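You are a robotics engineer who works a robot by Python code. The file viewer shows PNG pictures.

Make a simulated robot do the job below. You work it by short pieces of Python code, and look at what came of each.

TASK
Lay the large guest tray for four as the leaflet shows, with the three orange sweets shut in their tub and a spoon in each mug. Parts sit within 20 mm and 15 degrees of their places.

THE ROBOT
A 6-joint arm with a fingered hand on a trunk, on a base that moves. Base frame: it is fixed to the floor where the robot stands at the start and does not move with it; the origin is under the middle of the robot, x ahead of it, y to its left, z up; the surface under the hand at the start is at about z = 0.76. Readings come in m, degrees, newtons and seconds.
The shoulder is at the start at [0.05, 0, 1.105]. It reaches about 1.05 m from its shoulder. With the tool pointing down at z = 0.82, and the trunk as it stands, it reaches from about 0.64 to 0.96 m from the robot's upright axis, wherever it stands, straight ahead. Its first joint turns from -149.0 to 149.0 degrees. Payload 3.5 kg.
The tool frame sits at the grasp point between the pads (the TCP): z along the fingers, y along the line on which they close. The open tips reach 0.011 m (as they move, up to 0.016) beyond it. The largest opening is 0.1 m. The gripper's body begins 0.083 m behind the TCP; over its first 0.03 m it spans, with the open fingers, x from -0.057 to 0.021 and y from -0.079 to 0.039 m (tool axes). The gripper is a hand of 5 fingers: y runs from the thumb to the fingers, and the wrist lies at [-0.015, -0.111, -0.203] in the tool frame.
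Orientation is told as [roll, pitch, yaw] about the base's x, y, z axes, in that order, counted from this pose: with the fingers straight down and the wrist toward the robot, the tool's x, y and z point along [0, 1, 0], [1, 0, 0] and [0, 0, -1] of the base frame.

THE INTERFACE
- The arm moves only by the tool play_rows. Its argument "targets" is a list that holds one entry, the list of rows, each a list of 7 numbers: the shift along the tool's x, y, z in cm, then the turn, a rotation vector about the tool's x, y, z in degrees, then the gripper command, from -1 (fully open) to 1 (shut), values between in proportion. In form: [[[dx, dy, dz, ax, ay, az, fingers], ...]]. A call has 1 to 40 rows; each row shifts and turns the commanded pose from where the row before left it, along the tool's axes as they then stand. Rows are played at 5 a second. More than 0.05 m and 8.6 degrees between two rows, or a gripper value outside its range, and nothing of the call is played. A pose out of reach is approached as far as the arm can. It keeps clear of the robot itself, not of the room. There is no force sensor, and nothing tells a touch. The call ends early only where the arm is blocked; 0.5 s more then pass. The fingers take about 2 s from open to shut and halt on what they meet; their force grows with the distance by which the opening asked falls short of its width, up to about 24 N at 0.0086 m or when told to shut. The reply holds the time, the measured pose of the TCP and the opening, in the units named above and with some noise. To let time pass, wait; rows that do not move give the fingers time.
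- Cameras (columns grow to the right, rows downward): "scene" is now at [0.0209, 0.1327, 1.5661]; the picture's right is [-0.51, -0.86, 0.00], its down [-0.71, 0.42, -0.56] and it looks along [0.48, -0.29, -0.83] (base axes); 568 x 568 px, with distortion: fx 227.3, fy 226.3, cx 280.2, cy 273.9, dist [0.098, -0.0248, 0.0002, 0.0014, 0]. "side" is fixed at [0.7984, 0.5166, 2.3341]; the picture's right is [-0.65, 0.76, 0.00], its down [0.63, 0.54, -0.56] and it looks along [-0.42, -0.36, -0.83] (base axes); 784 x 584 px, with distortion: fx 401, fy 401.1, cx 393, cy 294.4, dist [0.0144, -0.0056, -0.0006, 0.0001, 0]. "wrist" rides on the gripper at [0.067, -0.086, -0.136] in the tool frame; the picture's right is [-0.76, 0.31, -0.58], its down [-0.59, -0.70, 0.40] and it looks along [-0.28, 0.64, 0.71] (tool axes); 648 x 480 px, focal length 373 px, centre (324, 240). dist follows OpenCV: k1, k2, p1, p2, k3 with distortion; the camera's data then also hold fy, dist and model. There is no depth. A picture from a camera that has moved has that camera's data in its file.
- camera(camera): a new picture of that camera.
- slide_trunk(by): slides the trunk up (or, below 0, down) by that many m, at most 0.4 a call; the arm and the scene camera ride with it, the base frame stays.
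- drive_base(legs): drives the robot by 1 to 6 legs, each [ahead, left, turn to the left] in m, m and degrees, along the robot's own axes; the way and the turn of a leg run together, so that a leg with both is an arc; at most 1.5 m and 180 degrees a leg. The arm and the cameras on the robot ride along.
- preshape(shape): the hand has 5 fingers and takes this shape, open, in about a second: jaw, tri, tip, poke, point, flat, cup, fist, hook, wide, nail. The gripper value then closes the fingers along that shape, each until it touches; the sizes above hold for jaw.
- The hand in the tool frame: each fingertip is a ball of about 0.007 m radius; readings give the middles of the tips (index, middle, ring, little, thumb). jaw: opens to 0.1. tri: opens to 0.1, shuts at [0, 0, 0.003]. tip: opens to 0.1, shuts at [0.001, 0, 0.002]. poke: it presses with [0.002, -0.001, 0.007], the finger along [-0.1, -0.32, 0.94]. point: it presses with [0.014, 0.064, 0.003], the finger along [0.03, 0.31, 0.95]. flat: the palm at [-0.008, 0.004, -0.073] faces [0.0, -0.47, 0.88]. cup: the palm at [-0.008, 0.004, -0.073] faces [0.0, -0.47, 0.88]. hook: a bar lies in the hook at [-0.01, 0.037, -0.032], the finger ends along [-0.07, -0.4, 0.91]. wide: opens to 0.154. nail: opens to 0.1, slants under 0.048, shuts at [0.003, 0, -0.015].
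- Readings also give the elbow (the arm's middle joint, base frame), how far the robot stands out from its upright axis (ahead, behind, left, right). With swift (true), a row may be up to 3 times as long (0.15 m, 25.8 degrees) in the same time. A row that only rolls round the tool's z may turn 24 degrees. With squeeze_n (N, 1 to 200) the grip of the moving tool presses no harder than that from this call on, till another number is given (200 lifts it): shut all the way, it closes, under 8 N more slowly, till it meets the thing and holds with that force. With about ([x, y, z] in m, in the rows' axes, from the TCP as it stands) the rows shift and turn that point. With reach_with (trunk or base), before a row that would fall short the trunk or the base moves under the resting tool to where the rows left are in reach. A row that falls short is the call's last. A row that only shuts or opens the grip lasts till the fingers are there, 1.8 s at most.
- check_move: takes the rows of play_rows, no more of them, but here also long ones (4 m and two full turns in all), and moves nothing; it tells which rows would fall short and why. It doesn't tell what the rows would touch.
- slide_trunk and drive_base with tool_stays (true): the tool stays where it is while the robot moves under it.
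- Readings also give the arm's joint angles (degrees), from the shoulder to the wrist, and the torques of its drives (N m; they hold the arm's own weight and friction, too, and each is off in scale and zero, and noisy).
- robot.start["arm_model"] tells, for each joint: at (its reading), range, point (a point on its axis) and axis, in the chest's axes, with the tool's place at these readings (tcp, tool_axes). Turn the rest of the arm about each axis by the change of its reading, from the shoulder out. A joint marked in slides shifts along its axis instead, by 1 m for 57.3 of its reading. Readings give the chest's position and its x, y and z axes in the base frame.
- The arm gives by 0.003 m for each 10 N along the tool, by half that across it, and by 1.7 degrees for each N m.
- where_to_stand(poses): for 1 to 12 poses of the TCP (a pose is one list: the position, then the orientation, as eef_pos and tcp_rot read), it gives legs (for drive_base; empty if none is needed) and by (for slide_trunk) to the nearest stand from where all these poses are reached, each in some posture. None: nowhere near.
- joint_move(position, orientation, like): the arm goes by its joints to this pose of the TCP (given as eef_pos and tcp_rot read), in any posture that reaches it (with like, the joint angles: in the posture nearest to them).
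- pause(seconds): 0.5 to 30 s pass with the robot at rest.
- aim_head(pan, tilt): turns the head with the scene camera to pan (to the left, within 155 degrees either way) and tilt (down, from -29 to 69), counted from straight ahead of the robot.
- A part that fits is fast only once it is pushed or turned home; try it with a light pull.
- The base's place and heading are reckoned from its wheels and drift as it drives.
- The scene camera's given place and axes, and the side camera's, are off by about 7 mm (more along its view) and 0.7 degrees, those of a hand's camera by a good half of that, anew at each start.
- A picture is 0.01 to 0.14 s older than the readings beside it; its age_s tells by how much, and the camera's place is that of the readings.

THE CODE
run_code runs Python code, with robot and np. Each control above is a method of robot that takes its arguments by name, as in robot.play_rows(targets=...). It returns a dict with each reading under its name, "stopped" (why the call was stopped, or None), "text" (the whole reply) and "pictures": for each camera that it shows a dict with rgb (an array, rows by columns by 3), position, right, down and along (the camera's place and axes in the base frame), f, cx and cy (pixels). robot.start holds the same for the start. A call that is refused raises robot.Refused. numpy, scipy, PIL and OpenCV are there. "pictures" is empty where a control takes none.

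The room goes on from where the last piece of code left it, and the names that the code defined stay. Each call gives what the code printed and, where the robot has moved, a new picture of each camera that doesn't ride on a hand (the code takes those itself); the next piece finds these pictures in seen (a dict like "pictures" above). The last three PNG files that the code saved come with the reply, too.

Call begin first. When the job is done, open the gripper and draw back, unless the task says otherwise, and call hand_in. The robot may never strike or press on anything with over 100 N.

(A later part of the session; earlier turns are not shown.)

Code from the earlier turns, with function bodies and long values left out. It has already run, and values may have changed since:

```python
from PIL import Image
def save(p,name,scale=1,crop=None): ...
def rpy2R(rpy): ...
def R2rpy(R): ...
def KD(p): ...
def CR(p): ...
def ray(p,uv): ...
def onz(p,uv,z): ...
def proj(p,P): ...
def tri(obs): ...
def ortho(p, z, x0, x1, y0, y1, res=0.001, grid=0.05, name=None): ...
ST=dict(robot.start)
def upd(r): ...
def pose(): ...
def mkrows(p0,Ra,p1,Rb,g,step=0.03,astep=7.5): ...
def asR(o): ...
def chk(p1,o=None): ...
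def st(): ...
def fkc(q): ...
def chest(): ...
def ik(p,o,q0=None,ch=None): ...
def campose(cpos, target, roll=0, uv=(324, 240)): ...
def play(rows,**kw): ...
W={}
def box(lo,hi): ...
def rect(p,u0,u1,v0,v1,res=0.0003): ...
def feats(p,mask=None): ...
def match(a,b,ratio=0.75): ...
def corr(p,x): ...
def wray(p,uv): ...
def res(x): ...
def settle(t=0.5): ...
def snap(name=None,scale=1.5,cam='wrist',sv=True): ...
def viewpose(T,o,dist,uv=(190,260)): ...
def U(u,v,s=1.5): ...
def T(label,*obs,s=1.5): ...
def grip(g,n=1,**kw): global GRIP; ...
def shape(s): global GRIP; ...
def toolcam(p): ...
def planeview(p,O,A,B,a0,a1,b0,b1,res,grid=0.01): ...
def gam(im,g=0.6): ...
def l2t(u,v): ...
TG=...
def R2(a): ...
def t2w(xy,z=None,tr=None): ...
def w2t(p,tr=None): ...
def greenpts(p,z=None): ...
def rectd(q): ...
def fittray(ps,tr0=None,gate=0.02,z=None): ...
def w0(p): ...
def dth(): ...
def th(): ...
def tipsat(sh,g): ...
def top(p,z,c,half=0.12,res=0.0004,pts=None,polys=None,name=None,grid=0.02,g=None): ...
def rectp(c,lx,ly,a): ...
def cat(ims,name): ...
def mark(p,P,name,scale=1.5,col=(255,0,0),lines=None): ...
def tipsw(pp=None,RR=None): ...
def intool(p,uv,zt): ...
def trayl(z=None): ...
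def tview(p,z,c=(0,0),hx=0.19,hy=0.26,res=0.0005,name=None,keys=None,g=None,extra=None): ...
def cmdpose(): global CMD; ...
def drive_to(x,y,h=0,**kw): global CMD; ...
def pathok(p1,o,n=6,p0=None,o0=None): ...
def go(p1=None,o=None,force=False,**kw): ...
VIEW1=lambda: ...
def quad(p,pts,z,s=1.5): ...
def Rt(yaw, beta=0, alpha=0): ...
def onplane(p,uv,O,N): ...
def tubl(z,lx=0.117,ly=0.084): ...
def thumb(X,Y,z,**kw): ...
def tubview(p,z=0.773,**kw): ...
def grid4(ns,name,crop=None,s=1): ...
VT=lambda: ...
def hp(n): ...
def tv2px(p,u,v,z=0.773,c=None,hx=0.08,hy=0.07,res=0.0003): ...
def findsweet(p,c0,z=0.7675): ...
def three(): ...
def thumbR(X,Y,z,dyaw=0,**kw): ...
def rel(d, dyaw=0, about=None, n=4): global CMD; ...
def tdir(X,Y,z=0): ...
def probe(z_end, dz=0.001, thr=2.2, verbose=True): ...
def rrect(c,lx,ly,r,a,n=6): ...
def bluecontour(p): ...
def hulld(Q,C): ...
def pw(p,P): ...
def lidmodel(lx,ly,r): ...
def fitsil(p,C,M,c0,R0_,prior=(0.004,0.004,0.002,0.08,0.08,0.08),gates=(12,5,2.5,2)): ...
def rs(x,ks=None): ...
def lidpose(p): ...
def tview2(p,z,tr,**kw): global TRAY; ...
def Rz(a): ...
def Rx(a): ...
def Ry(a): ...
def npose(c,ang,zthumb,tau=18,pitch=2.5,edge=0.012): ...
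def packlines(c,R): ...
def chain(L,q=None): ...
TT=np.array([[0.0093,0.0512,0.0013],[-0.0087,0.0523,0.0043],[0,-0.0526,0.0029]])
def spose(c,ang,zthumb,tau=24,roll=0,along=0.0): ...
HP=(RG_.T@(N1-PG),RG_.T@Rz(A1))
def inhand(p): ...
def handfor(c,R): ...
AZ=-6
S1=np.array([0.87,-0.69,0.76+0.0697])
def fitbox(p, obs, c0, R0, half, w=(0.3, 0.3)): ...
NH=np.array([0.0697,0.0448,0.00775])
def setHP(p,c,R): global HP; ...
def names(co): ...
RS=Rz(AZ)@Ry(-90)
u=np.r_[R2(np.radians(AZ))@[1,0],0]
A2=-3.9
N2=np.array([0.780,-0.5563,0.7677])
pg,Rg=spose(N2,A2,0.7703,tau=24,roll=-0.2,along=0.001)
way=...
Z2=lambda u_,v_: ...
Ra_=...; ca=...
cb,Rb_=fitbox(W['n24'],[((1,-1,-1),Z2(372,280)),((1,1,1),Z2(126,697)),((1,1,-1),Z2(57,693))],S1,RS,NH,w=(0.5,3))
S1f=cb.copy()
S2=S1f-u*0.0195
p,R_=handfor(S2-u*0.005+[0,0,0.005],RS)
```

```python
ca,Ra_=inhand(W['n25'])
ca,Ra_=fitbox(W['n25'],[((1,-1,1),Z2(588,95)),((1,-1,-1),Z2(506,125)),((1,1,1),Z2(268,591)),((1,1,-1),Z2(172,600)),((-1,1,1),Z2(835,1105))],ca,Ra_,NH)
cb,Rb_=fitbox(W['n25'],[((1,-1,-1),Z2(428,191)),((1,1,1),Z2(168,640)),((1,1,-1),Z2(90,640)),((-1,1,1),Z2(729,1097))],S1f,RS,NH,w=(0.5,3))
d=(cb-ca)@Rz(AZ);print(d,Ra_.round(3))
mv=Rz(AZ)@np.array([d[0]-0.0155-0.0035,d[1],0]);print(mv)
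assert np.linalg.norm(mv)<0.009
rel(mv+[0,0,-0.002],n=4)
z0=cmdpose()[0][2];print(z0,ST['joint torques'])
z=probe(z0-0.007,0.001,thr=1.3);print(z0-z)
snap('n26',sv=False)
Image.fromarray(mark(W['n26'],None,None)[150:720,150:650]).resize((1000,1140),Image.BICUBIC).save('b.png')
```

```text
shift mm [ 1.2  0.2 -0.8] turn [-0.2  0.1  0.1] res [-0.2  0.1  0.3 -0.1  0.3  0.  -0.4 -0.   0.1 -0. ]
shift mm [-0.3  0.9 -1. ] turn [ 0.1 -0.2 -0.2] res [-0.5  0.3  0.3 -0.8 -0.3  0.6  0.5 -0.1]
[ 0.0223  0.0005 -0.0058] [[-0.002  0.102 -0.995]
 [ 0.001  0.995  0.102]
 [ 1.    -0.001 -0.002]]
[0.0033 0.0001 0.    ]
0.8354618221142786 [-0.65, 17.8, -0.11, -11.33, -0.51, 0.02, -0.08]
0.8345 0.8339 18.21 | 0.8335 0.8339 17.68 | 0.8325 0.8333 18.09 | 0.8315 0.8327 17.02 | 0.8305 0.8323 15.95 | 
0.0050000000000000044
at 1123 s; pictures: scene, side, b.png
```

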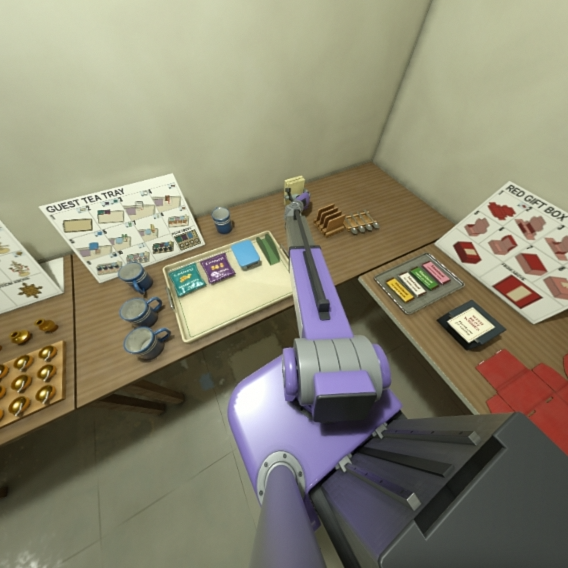

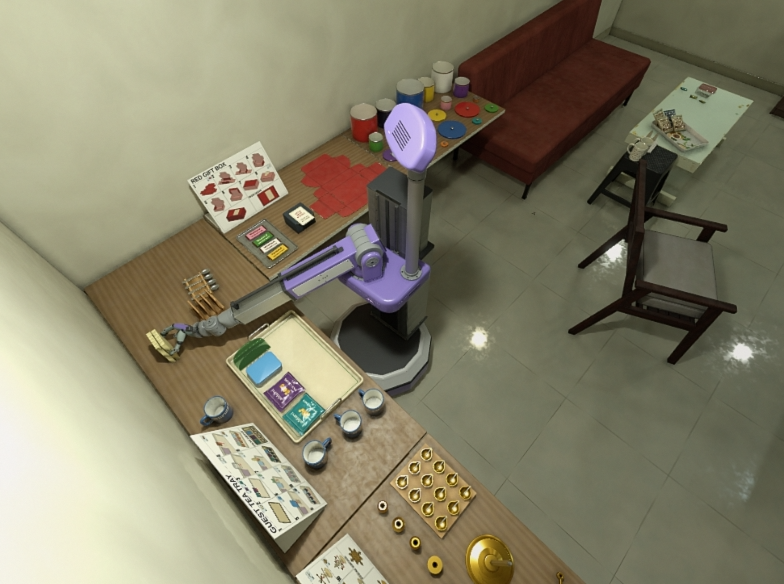

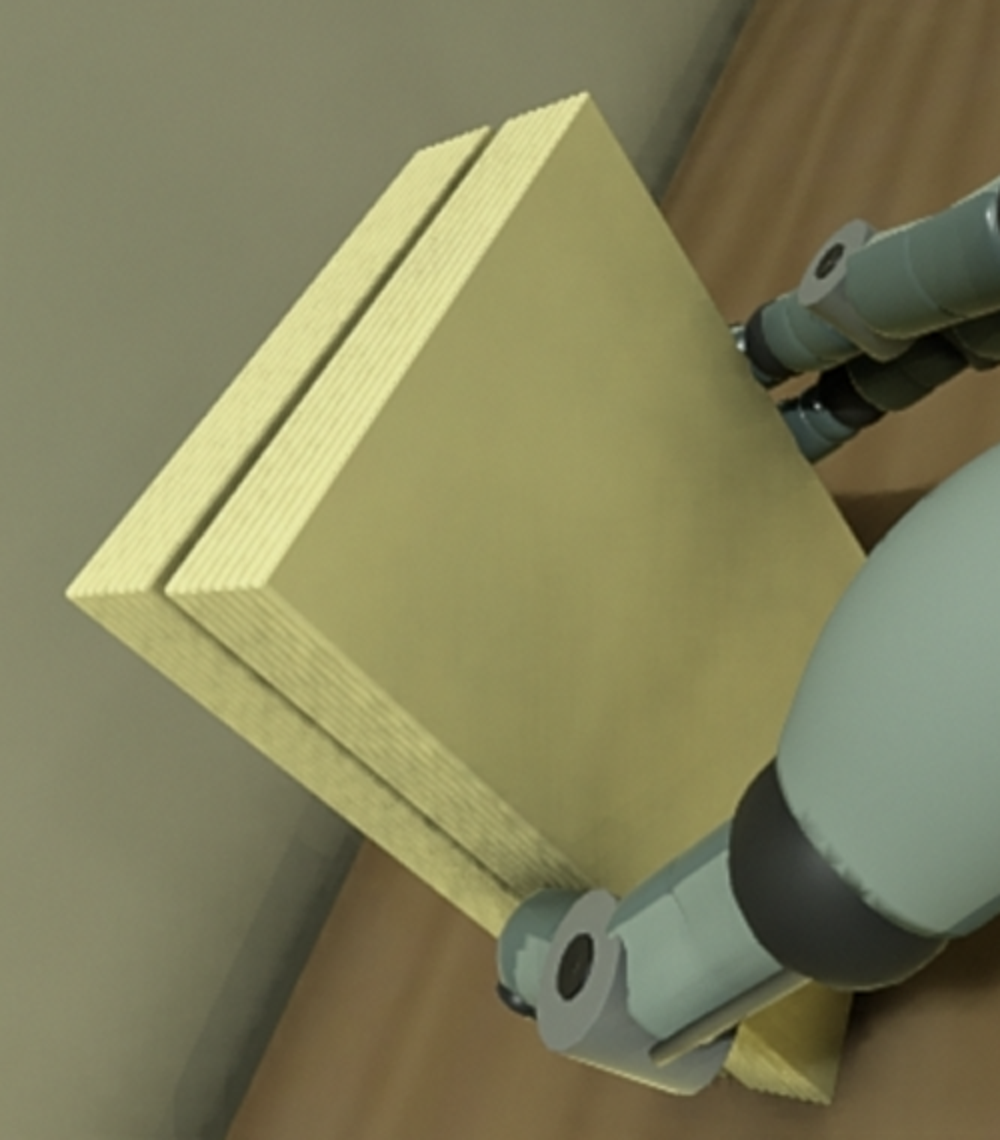

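```python
rel([0,0,0.001],n=1)
grip(-0.82,n=2,squeeze_n=3);grip(-1,n=2,squeeze_n=200);st()
p,R_=cmdpose();go(p-u*0.03+[0,0,0.012],R_,step=0.006);go(p-u*0.05+[0,0,0.07],R_,step=0.015)
snap('n27',sv=False)
v=np.r_[R2(np.radians(AZ))@[0,1],0]
SC=S1f-u*0.009
R3=Rt(AZ,-75);p3=SC+v*(0.0448-0.0065)+[0,0,0.005]
way=[([0.76,-0.58,0.97],Rt(-90,30)),([0.77,-0.55,0.97],Rt(-45,-10)),([0.83,-0.56,0.93],Rt(AZ,-50)),(p3+v*0.05+[0,0,0.02],R3)]
chain([pose()]+way+[(p3,R3)])
for p,R_ in way: go(p,R_)
grip(-0.2)
snap('n28',sv=False);mark(W['n28'],tipsw(),'a.png',lines=packlines(S1f,RS)+packlines(S1f-u*0.018,RS))
```

```text
t 1127.8 pos [0.8462, -0.6872, 0.8323] rot [66.4, 0.3, -97.1] open 0.0956 q [27.7, 72.7, 0.0, 11.9, -82.1, -18.3, 163.5] base [0.0332, -0.2531, 0.6] trunk [-0.6, 0.11]
t 1129.9 pos [ 0.8168 -0.6856  0.8441] err [ 0.3 -1.   0.6] 0.2 rot [66.4, 0.3, -97.1] open 0.0989 q [28.8, 73.1, 0.0, 10.2, -80.8, -17.4, 161.8]
t 1131.9 pos [ 0.7971 -0.6841  0.9014] err [ 0.5 -1.6 -0.1] 0.2 rot [66.4, 0.3, -97.1] open 0.0989 q [29.5, 77.6, 0.0, 8.3, -66.7, -18.0, 146.9]
[ 0.797 -0.684  0.901] [ 29.  78.   0.   8. -67. -18. 147.] 0.0 wrist [ 0.62  -0.551  0.97 ] cam [ 0.712 -0.582  1.02 ]
[ 0.76 -0.58  0.97] [ 21.  93.   0.   7. -30. -57.  88.] 0.0 wrist [ 0.646 -0.469  1.138] cam [ 0.752 -0.489  1.123]
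[ 0.77 -0.55  0.97] [ 19.  96.   0.  10. -26. -67.  28.] 0.0 wrist [ 0.706 -0.457  1.173] cam [ 0.77  -0.42   1.092]
[ 0.83 -0.56  0.93] [ 13.  87.   0.  11. -48. -46.  -3.] 0.0 wrist [ 0.735 -0.403  1.072] cam [ 0.755 -0.402  0.965]
[ 0.869 -0.601  0.855] [ 12.  76.   0.  14. -88. -45.  18.] 0.0 wrist [ 0.779 -0.398  0.922] cam [ 0.794 -0.442  0.823]
[ 0.864 -0.651  0.835] [ 16.  74.   0.  15. -90. -41.  20.] 0.0 wrist [ 0.773 -0.448  0.902] cam [ 0.789 -0.492  0.803]
t 1134.6 pos [ 0.7601 -0.5818  0.9718] err [ 0.1 -1.8  1.8] 0.2 rot [29.9, 0.1, -89.8] open 0.0989 q [21.7, 93.4, 0.0, 7.0, -29.7, -56.7, 87.2]
t 1137.2 pos [ 0.7693 -0.5486  0.9691] err [-0.7  1.4 -0.9] 0.3 rot [-9.8, 0.2, -45.0] open 0.0989 q [18.7, 95.9, 0.0, 10.1, -25.3, -67.1, 27.6]
t 1139.8 pos [ 0.8309 -0.5599  0.9292] err [ 0.9  0.1 -0.8] 0.2 rot [-50.2, -0.1, -6.1] open 0.0989 q [13.5, 87.2, 0.0, 10.8, -48.3, -45.8, -2.9]
t 1141.6 pos [ 0.8698 -0.602   0.8544] err [ 0.8 -1.  -0.3] 0.2 rot [-74.9, -0.1, -5.9] open 0.0989 q [12.4, 75.6, 0.0, 14.4, -87.4, -44.8, 17.7]
at 1144 s; pictures: scene, side, a.png
```

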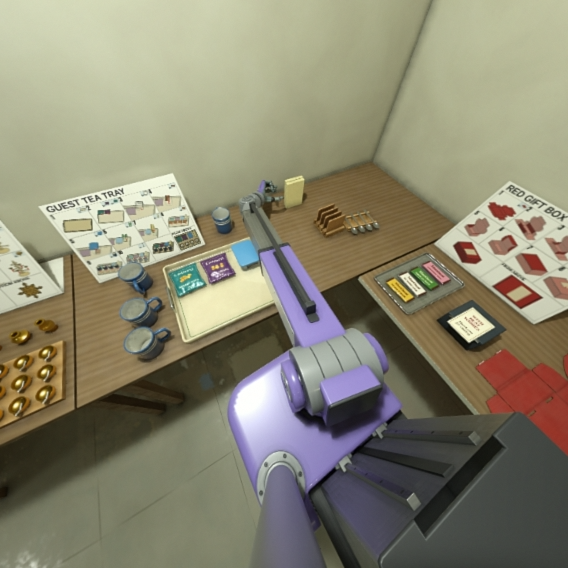

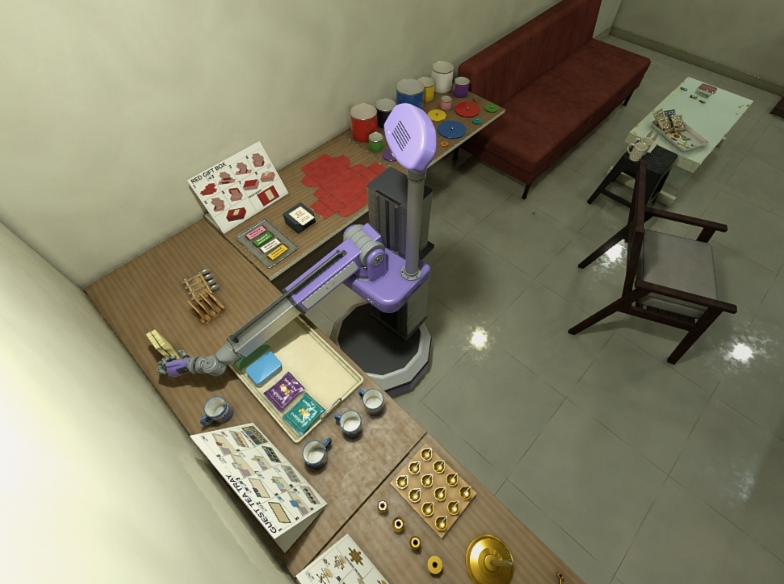

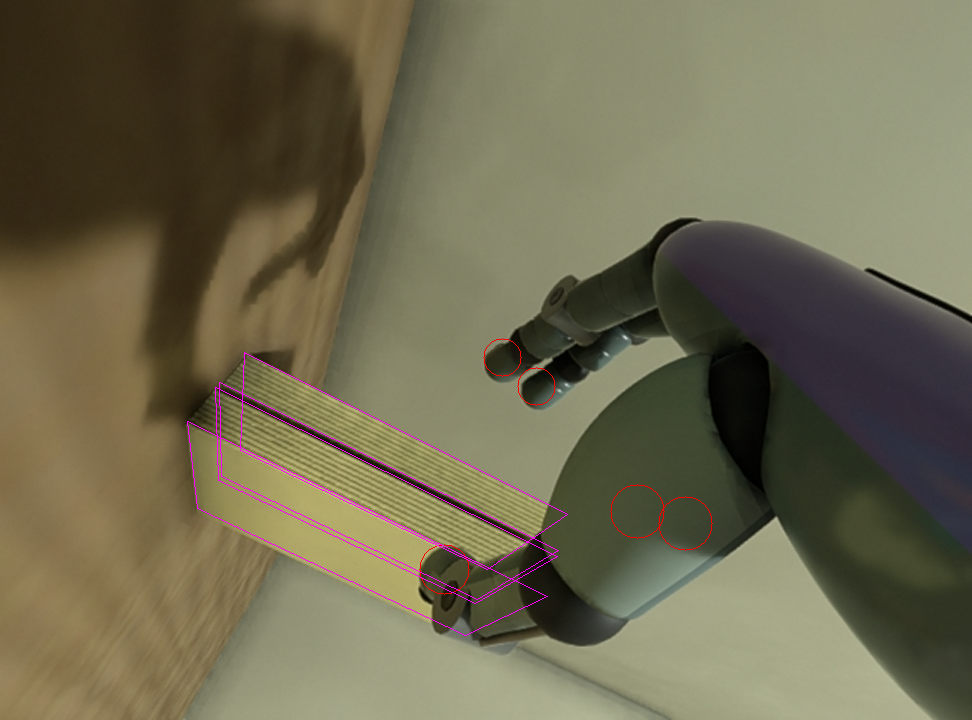

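```python
q_=toolcam(W['n28'])
a=planeview(q_,[-0.026,0,0],[0,1,0],[0,0,1],-0.05,0.07,-0.07,0.02,0.0002)
b=planeview(q_,[0.006,0,0],[0,1,0],[0,0,1],-0.05,0.07,-0.07,0.02,0.0002)
Image.fromarray(gam(np.hstack([a,b]),0.7)).save('a.png')
for g in [-0.2,0.38]: print(tipsat('jaw',g).round(4).tolist(),tipsat('tri',g).round(4).tolist())
```

```text
[[0.0053, 0.0371, 0.0041], [-0.0109, 0.0365, 0.0041], [-0.0265, 0.0378, -0.0001], [-0.0429, 0.0383, -0.0133], [-0.0002, -0.0374, 0.0031]] [[0.008, 0.0372, 0.004], [-0.0086, 0.0366, 0.0039], [-0.0237, -0.0164, -0.0409], [-0.0331, -0.0162, -0.0495], [-0.0003, -0.0379, 0.0024]]
[[0.0059, 0.023, 0.0044], [-0.0108, 0.0225, 0.0042], [-0.027, 0.0234, 0.0008], [-0.0431, 0.0256, -0.0124], [0.0005, -0.0234, 0.0032]] [[0.0087, 0.0234, 0.0042], [-0.0092, 0.0228, 0.0036], [-0.0231, -0.0168, -0.041], [-0.0325, -0.0151, -0.0483], [-0.0003, -0.0227, 0.003]]
at 1144 s; pictures: a.png
```

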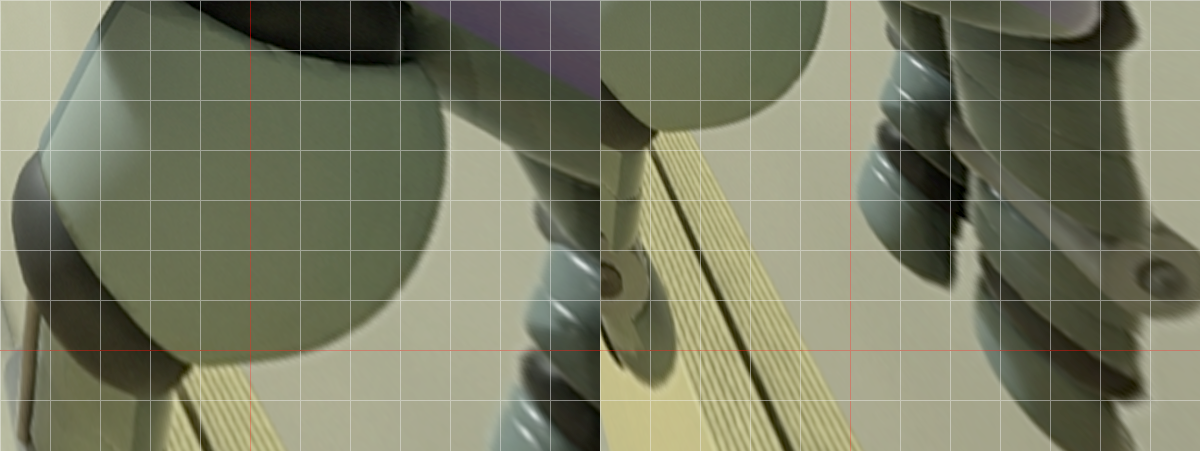

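```python
shape('jaw');grip(-0.15)
p3=SC+v*(0.0448-0.0055)+[0,0,0.004]
go(p3+v*0.02+[0,0,0.003],R3,step=0.01);go(p3,R3,step=0.005);print(((tipsw()-SC)@Rz(AZ)).round(4))
grip(0.2,squeeze_n=4);snap('n29',sv=False);print(((tipsw()-SC)@Rz(AZ)).round(4))
grip(0.6,n=4,squeeze_n=5);st();print(((tipsw()-SC)@Rz(AZ)).round(4))
grip(0.6,n=4,squeeze_n=12);st();print(((tipsw()-SC)@Rz(AZ)).round(4))
snap('n30',sv=False)
L=packlines(SC+u*0.008,RS)+packlines(SC-u*0.008,RS)
mark(W['n29'],None,'a.png',lines=L);mark(W['n30'],None,'b.png')
```

```text
t 1149.2 pos [ 0.8655 -0.6305  0.836 ] err [-0.5 -0.7 -0.7] 0.2 rot [-74.8, -0.1, -5.9] open 0.0582 q [14.7, 74.3, 0.0, 14.8, -89.3, -42.6, 19.6]
t 1151.0 pos [ 0.8635 -0.6498  0.8334] err [-0.4 -0.1 -0.3] 0.2 rot [-74.8, -0.1, -5.9] open 0.0582 q [16.2, 74.2, 0.0, 15.0, -89.9, -41.1, 19.7]
[[ 0.0364  0.0376 -0.0032]
 [ 0.0339  0.0326  0.0135]
 [ 0.0365  0.0312  0.03  ]
 [ 0.0367  0.0416  0.0488]
 [-0.0362  0.0366  0.0033]]
[[ 0.0258  0.0368 -0.0027]
 [ 0.026   0.0316  0.013 ]
 [ 0.0274  0.0312  0.0303]
 [ 0.0283  0.0402  0.0473]
 [-0.0286  0.0363  0.0025]]
t 1159.6 pos [0.8634, -0.6498, 0.8334] rot [-74.8, -0.1, -5.9] open 0.0263 q [16.2, 74.2, 0.0, 15.0, -89.8, -41.1, 19.7] base [0.0332, -0.2531, 0.6] trunk [-0.6, 0.11]
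[[ 0.0187  0.0372 -0.0027]
 [ 0.0199  0.0339  0.0132]
 [ 0.0179  0.0303  0.0302]
 [ 0.0185  0.0389  0.0481]
 [-0.0243  0.0362  0.0032]]
t 1161.5 pos [0.8634, -0.6497, 0.8335] rot [-74.8, -0.1, -5.9] open 0.0245 q [16.2, 74.2, 0.0, 15.0, -89.8, -41.1, 19.7] base [0.0332, -0.2531, 0.6] trunk [-0.6, 0.11]
[[ 0.0194  0.0372 -0.003 ]
 [ 0.0188  0.0335  0.0133]
 [ 0.0181  0.0322  0.0311]
 [ 0.0184  0.039   0.0482]
 [-0.0222  0.0362  0.0021]]
at 1162 s; pictures: scene, side, a.png, b.png
```

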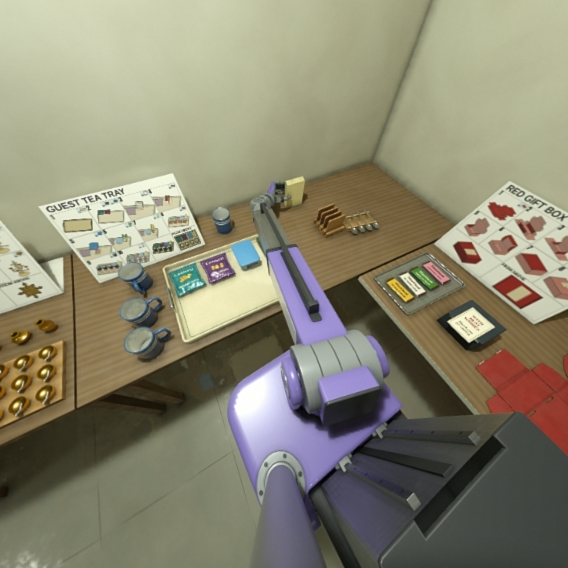

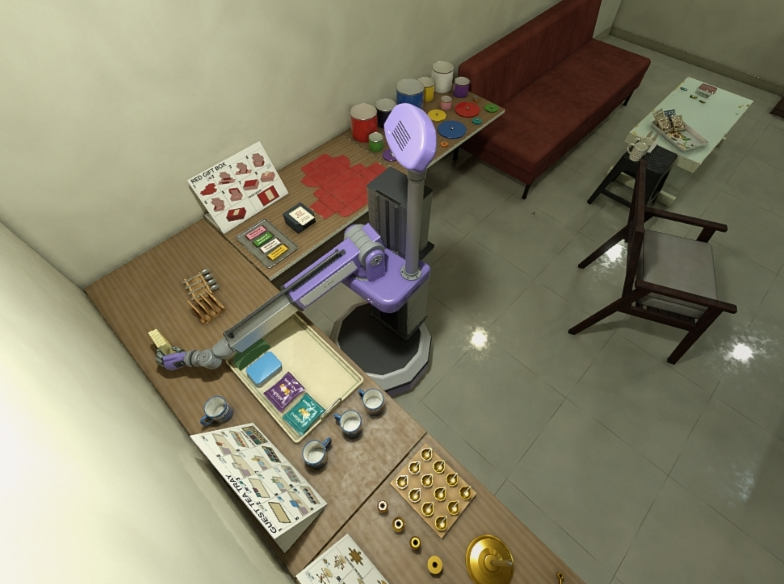

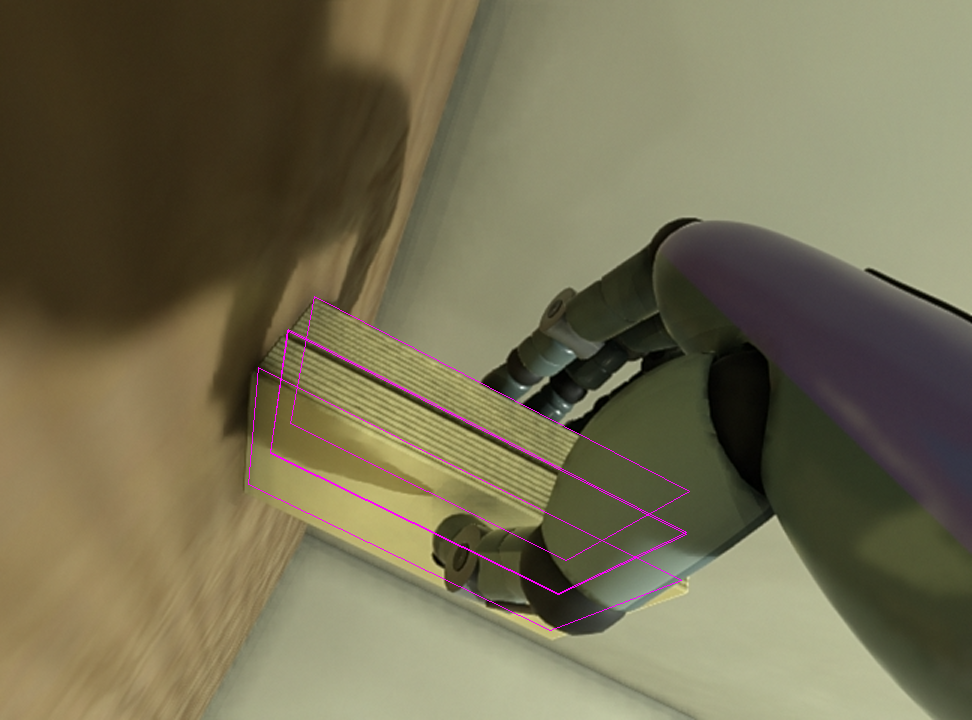

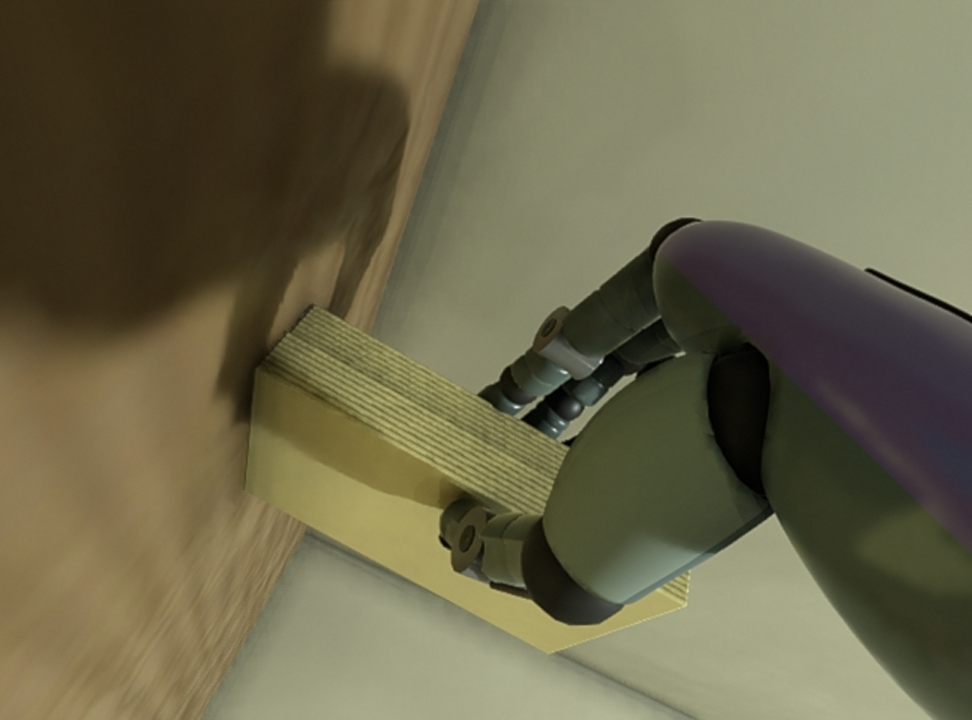

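```python
rel([0,0,0.015],n=5);st();snap('n31',sv=False);robot.pause(seconds=1.5);settle();snap('n32',sv=False)
grid4(['n30','n31','n32'],'a.png',crop=(130,170,490,460),s=1.6)
Image.fromarray(mark(W['n32'],None,None)[250:700,200:720]).resize((1040,900),Image.BICUBIC).save('b.png')
```

```text
t 1163.4 pos [0.8633, -0.6486, 0.8491] rot [-74.8, -0.1, -5.9] open 0.0248 q [16.2, 75.2, 0.0, 14.8, -88.6, -41.1, 18.1] base [0.0332, -0.2531, 0.6] trunk [-0.6, 0.11]
at 1165 s; pictures: scene, side, a.png, b.png
```

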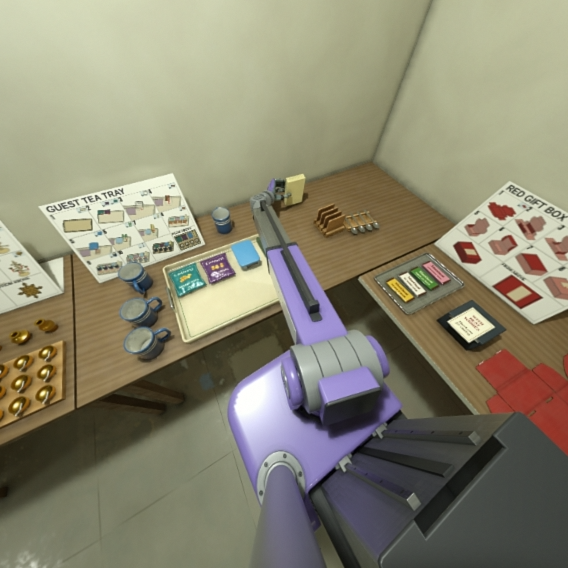

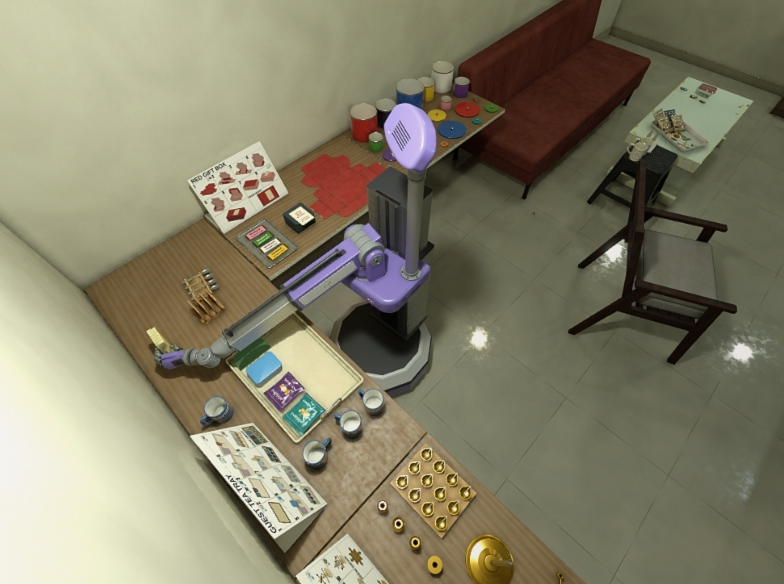

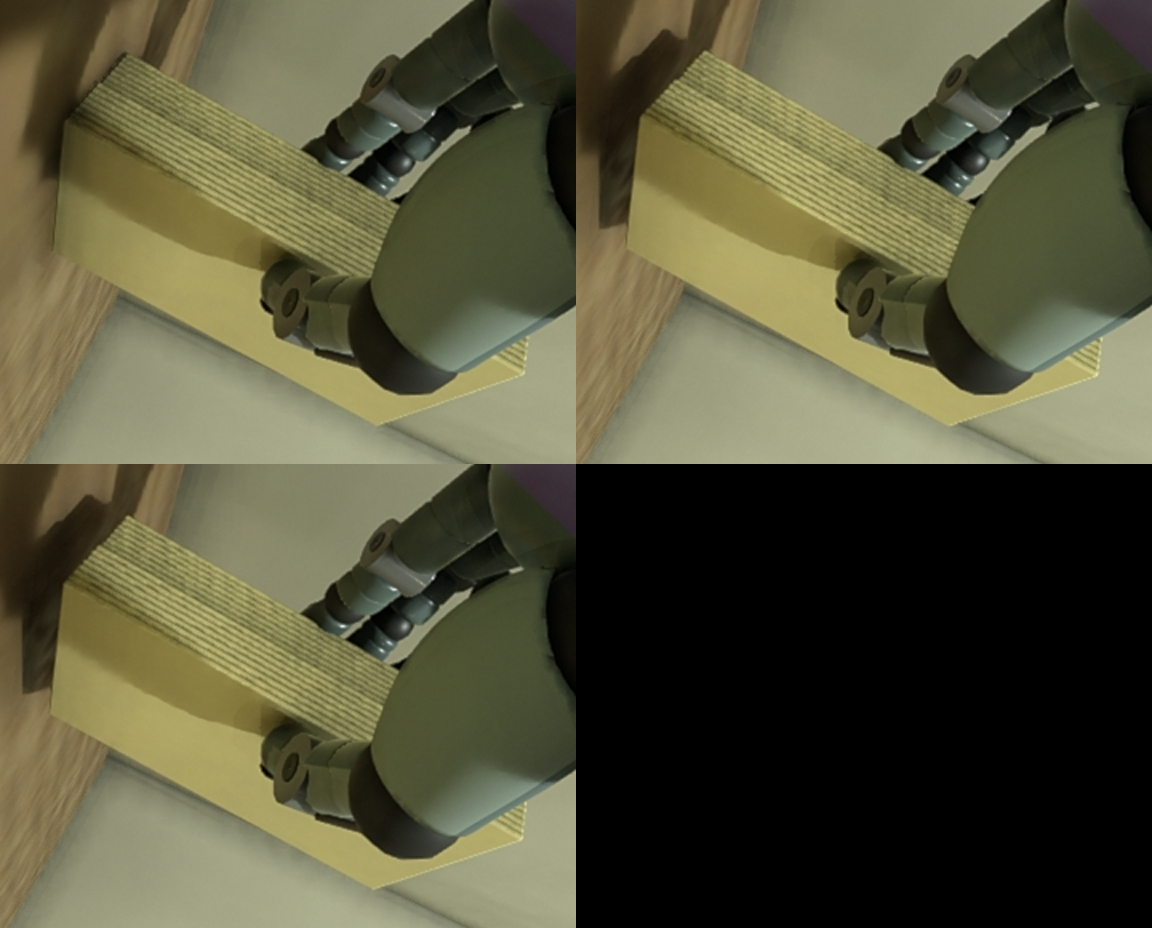

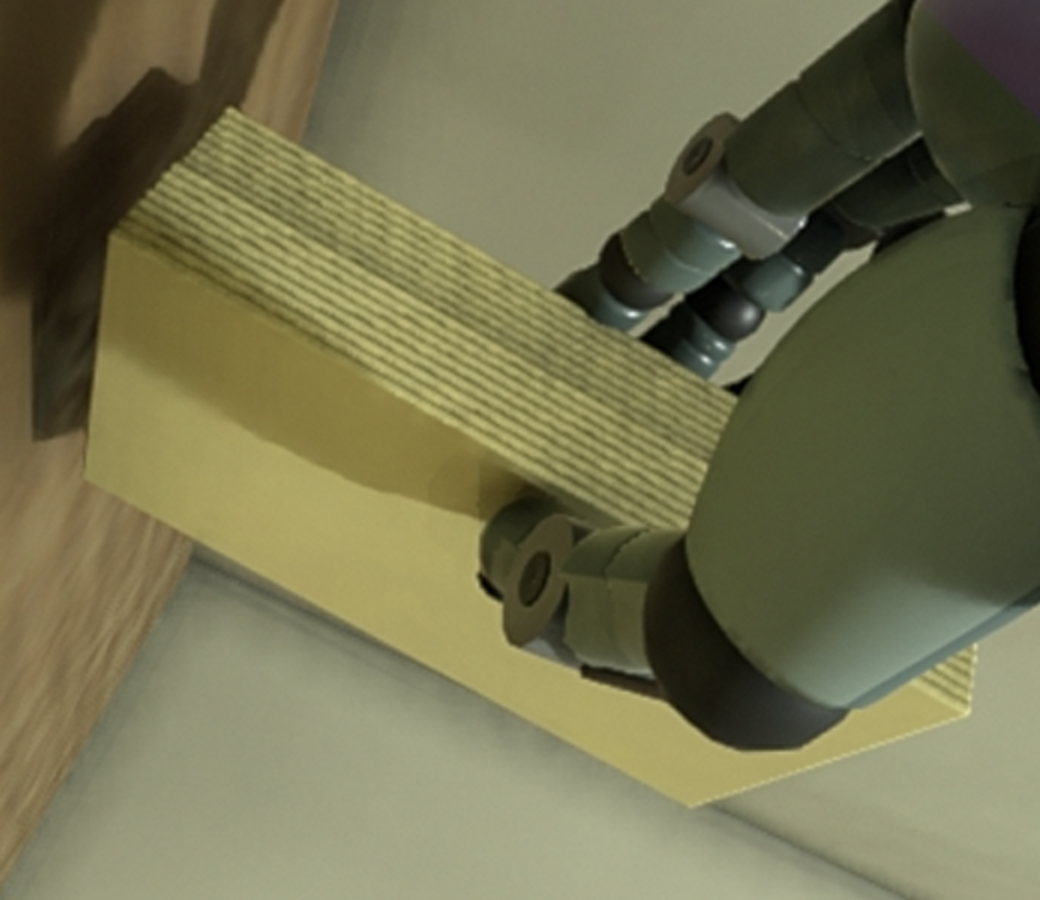

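```python
Z3=lambda u_,v_:(200+(u_+0.5)/2-0.5,250+(v_+0.5)/2-0.5)
obs=[((-1,1,-1),Z3(231,106)),((-1,1,1),Z3(109,233)),((-1,-1,1),Z3(84,478)),((1,-1,1),Z3(692,806)),((1,1,1),Z3(969,713))]
for ht in [0.0145,0.015,0.0155]:
    ca,Ra_=fitbox(W['n32'],obs,SC+[0,0,0.015],RS,np.array([0.0697,0.0448,ht]),w=(0.1,0.1))
PH=np.array([0.0697,0.0448,0.015])
ca,Ra_=fitbox(W['n32'],obs,SC+[0,0,0.015],RS,PH,w=(0.1,0.1))
setHP(W['n32'],ca,Ra_);print(HP)
print('tips in pack frame',((np.array(ST['fingertips'])-HP[0])@HP[1]).round(4))
RN=lambda a:Rz(a)@np.array([[-1,0,0],[0,0,1],[0,1,0.]]).T
HC=t2w(TG['holder'],0.7685+0.0448)
way=[handfor(SC+[-0.02,0.02,0.06],RS),handfor([0.82,-0.60,0.87],RN(AZ+90)),handfor([0.76,-0.54,0.90],RN(45)),handfor(HC+[0.02,-0.04,0.10],RN(th())),handfor(HC+[0,0,0.085],RN(th()))]
for p,R_ in way: print(p,R2rpy(R_))
chain([pose()]+way+[handfor(HC,RN(th()))])
```

```text
shift mm [-5.6  2.3 -1.2] turn [ 0.3 -2.9 -1.2] res [-1.3 -0.3  1.   0.2  0.3 -0.2 -0.2  0.2  0.1  0. ]
shift mm [-5.1  2.  -1.2] turn [ 0.2 -2.8 -1.2] res [-0.6 -1.1  0.6  0.7  0.3  0.2 -0.1  0.3 -0.2 -0. ]
shift mm [-4.7  1.7 -1.2] turn [ 0.1 -2.8 -1.1] res [ 0.1 -1.9  0.1  1.2  0.4  0.6 -0.   0.3 -0.5 -0.1]
shift mm [-5.1  2.  -1.2] turn [ 0.2 -2.8 -1.2] res [-0.6 -1.1  0.6  0.7  0.3  0.2 -0.1  0.3 -0.2 -0. ]
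(array([-0.0049, -0.0046,  0.0389]), array([[-0.9661,  0.2531,  0.0507],
       [-0.0466,  0.0219, -0.9987],
       [-0.2539, -0.9672, -0.0094]]))
tips in pack frame [[-0.0029  0.0372 -0.0236]
 [ 0.0138  0.0324 -0.0233]
 [ 0.031   0.0312 -0.0237]
 [ 0.0484  0.0394 -0.025 ]
 [ 0.0062  0.0358  0.0192]]
[ 0.8478 -0.6305  0.8946] [-75.2744   2.6718  -4.7421]
[ 0.8234 -0.6053  0.9089] [14.6669 -1.2565 -3.3276]
[ 0.7593 -0.5463  0.9389] [ 14.6669  -1.2565 -42.3276]
[ 0.6547 -0.4551  0.9522] [ 14.6669  -1.2565 -91.5776]
[ 0.6347 -0.4151  0.9372] [ 14.6669  -1.2565 -91.5776]
[ 0.863 -0.649  0.849] [ 16.  75.   0.  15. -89. -41.  18.] 0.0 wrist [ 0.772 -0.446  0.917] cam [ 0.788 -0.49   0.818]
[ 0.848 -0.631  0.895] [ 15.  79.   0.  13. -83. -42.   9.] 0.0 wrist [ 0.756 -0.43   0.966] cam [ 0.768 -0.474  0.867]
[ 0.823 -0.605  0.909] [ 34.  90.   0.  15.  33. -64. -33.] 0.0 wrist [ 0.705 -0.664  1.099] cam [ 0.731 -0.567  1.057]
[ 0.759 -0.546  0.939] [ 26.  92.   0.   7.   1. -52.  21.] 0.0 wrist [ 0.63  -0.517  1.129] cam [ 0.711 -0.458  1.087]
[ 0.655 -0.455  0.952] [ 10.  94.   0.   2. -37. -77.  90.] 0.0 wrist [ 0.592 -0.338  1.142] cam [ 0.69  -0.361  1.1  ]
[ 0.635 -0.415  0.937] [  6.  93.   0.   1. -38. -78.  94.] 0.0 wrist [ 0.572 -0.298  1.127] cam [ 0.67  -0.321  1.085]
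[ 0.635 -0.415  0.852] [  6.  83.   0.   1. -40. -70. 101.] 0.0 wrist [ 0.572 -0.298  1.042] cam [ 0.67  -0.321  1.   ]
at 1165 s; pictures: none, as the robot has not moved
```

```python
ca,Ra_=fitbox(toolcam(W['n32']),obs,HP[0],HP[1],np.array([0.0697,0.0448,0.0148]),w=(0.1,0.1));HP=(ca,Ra_);print(HP)
print('tips in pack frame',((np.array(ST['fingertips'])-HP[0])@HP[1]).round(4))
way=[handfor(SC+[-0.02,0.02,0.06],RS),handfor([0.82,-0.60,0.87],RN(AZ+90)),handfor([0.76,-0.54,0.90],RN(45)),handfor(HC+[0.02,-0.04,0.10],RN(th())),handfor(HC+[0,0,0.088],RN(th()))]
for p,R_ in way: go(p,R_,step=0.015,astep=4)
snap('n33',sv=False)
def boxl(c,R,h):
    L=[c+(np.array([[1,1,z],[1,-1,z],[-1,-1,z],[-1,1,z]])*h)@R.T for z in (1,-1)]
    return L+[np.array([a,b]) for a,b in zip(*L)]
def holderlines(dy=0):
    L=[]
    for Y in (-0.02275,0.02275):
        a=np.linspace(0,np.pi,30);L.append(np.array([t2w(TG['holder']+[0.076*np.cos(t),Y+dy],0.7655+0.073*np.sin(t)) for t in a]))
    return L
mark(W['n33'],None,'a.png',lines=holderlines())
mark(toolcam(W['n33']),None,'b.png',lines=boxl(*HP,PH))
```

```text
shift mm [-1.7  0.2 -2.5] turn [0.  0.1 0.1] res [-0.9 -0.8  0.7  0.5  0.3  0.  -0.2  0.3 -0.1  0. ]
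(array([-0.0065, -0.0044,  0.0364]), array([[-0.9663,  0.2521,  0.0517],
       [-0.0476,  0.0223, -0.9986],
       [-0.2529, -0.9675, -0.0095]]))
tips in pack frame [[-0.0051  0.0352 -0.0233]
 [ 0.0115  0.0305 -0.023 ]
 [ 0.0287  0.0293 -0.0234]
 [ 0.0461  0.0375 -0.0248]
 [ 0.0039  0.0338  0.0195]]
t 1167.3 pos [ 0.8464 -0.6304  0.8919] err [-0.9  2.1 -0.5] 0.1 rot [-75.4, 2.7, -4.8] open 0.0234 q [15.4, 78.5, 0.0, 13.0, -82.9, -41.5, 9.2]
t 1173.1 pos [ 0.8242 -0.6025  0.9077] err [0.8 0.5 0.8] 0.2 rot [14.5, -1.1, -3.4] open 0.0235 q [33.9, 89.6, 0.0, 15.0, 32.5, -63.8, -33.2]
t 1176.2 pos [ 0.7611 -0.5448  0.9369] err [ 0.4 -0.3 -0. ] 0.3 rot [14.5, -1.6, -42.3] open 0.0241 q [26.1, 92.2, 0.0, 7.2, 0.8, -51.4, 21.2]
t 1180.5 pos [ 0.6561 -0.4538  0.9501] err [-0.9  1.1 -0.1] 0.4 rot [14.6, -1.6, -91.7] open 0.024 q [9.7, 93.9, 0.0, 2.2, -37.4, -76.8, 90.4]
t 1182.3 pos [ 0.6372 -0.4142  0.937 ] err [ 0.2  0.7 -1.2] 0.4 rot [14.6, -1.6, -91.7] open 0.024 q [5.6, 92.7, 0.0, 0.7, -38.5, -78.4, 94.5]
at 1182 s; pictures: scene, side, a.png, b.png
```

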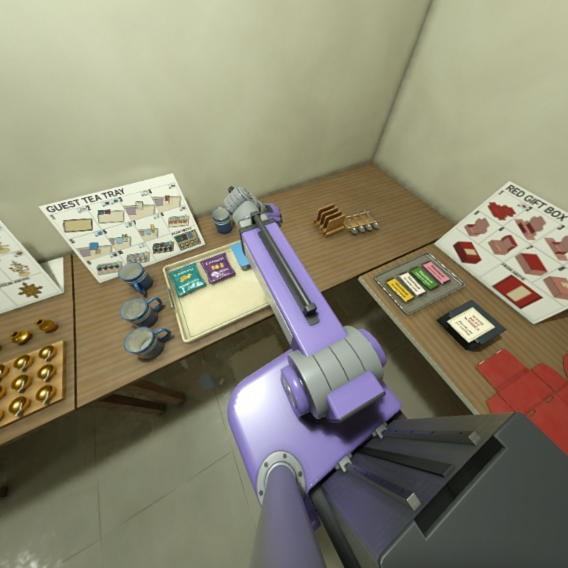

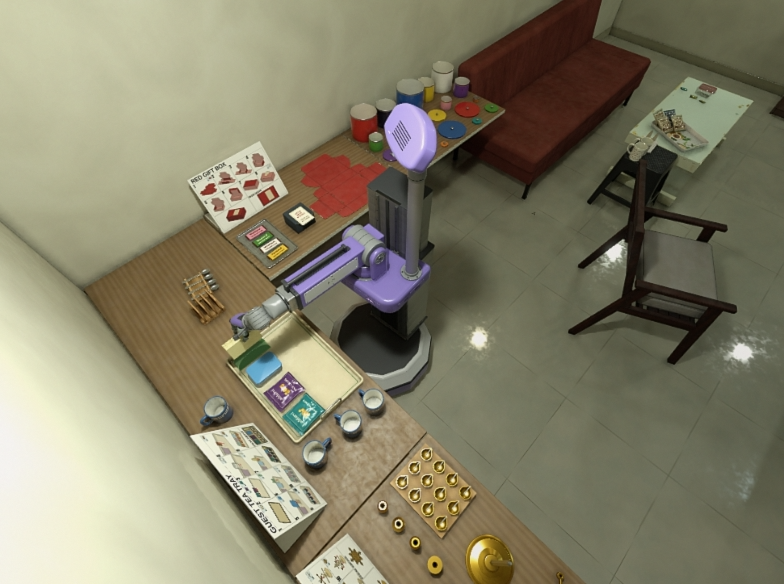

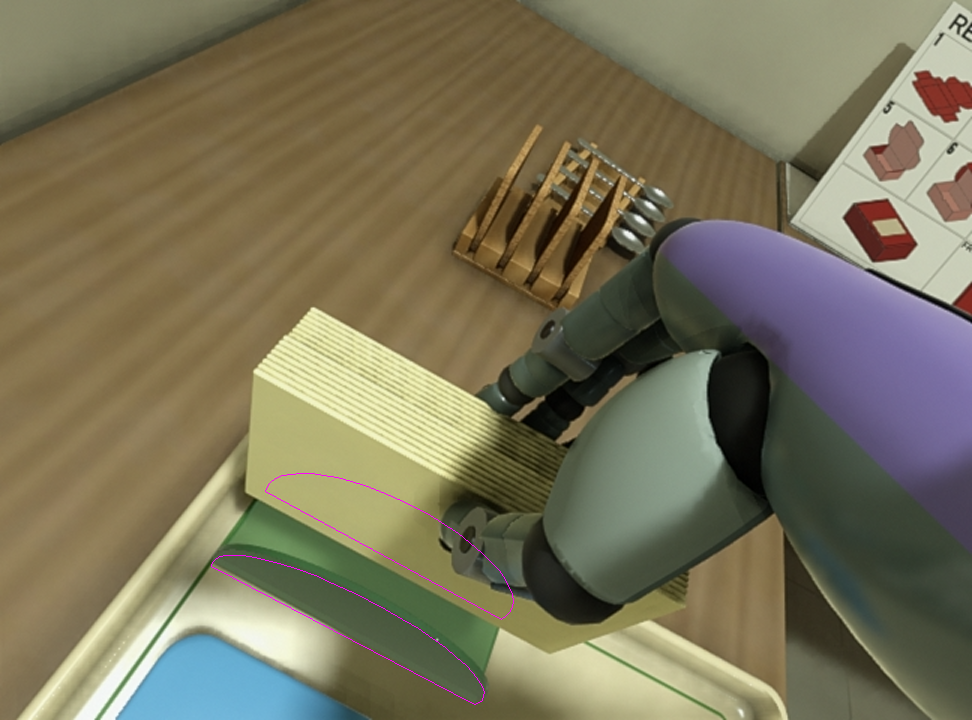

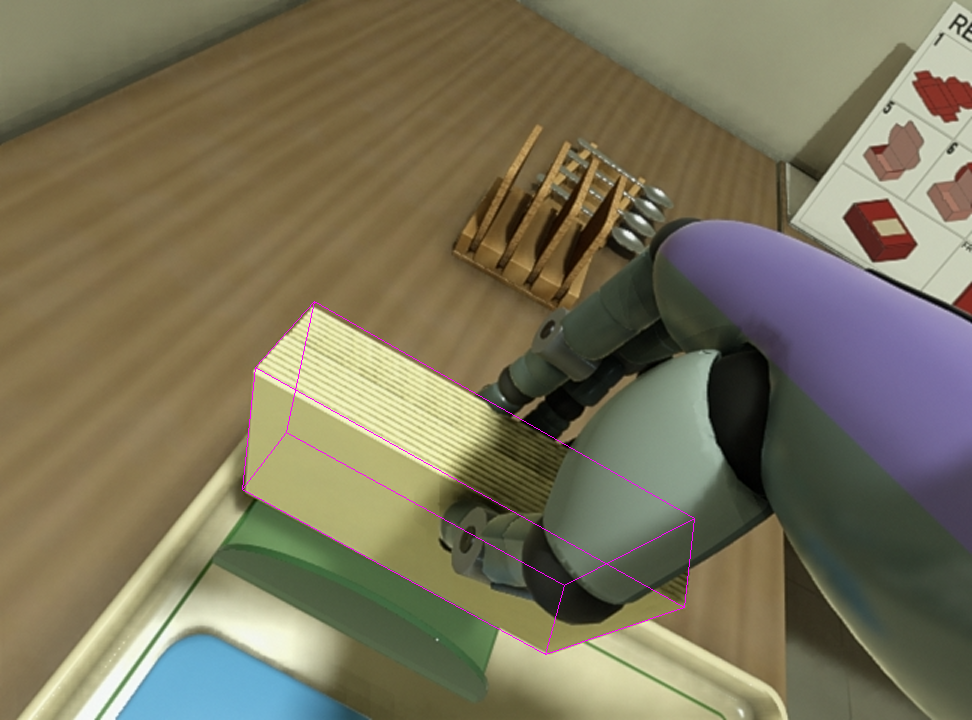

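```python
HC=t2w(TG['holder']+[0,0.0005],0.7685+0.0448)
go(*handfor(HC+[0,0,0.074],RN(th())),step=0.004);print(ST['joint torques']);snap('n34',sv=False)
for i in range(4):
    rel([0,0,-0.004],n=2);print(ST['eef_pos'],ST['joint torques'])
snap('n35',sv=False)
mark(W['n34'],None,'a.png',lines=holderlines()[1:]);mark(W['n35'],None,'b.png',lines=holderlines()[1:])
```

```text
t 1184.0 pos [ 0.6377 -0.4136  0.9255] err [0.7 0.8 1.3] 0.6 rot [14.3, -0.9, -91.8] open 0.0255 q [5.7, 91.4, 0.0, 0.8, -38.0, -77.5, 95.0]
[-0.9, 13.19, 0.16, 1.26, -1.1, 0.12, -0.01]
[0.6392, -0.4131, 0.9222] [-0.69, 13.8, -0.26, 1.31, -1.1, 0.18, -0.02]
[0.6379, -0.4131, 0.9159] [-0.26, 13.08, -0.09, 0.86, -1.12, 0.23, -0.02]
[0.6385, -0.4143, 0.9136] [-0.35, 12.98, 0.12, 0.45, -1.09, 0.12, -0.04]
[0.6374, -0.4129, 0.9099] [-0.59, 13.43, 0.12, -0.58, -1.06, 0.14, -0.01]
at 1190 s; pictures: scene, side, a.png, b.png
```

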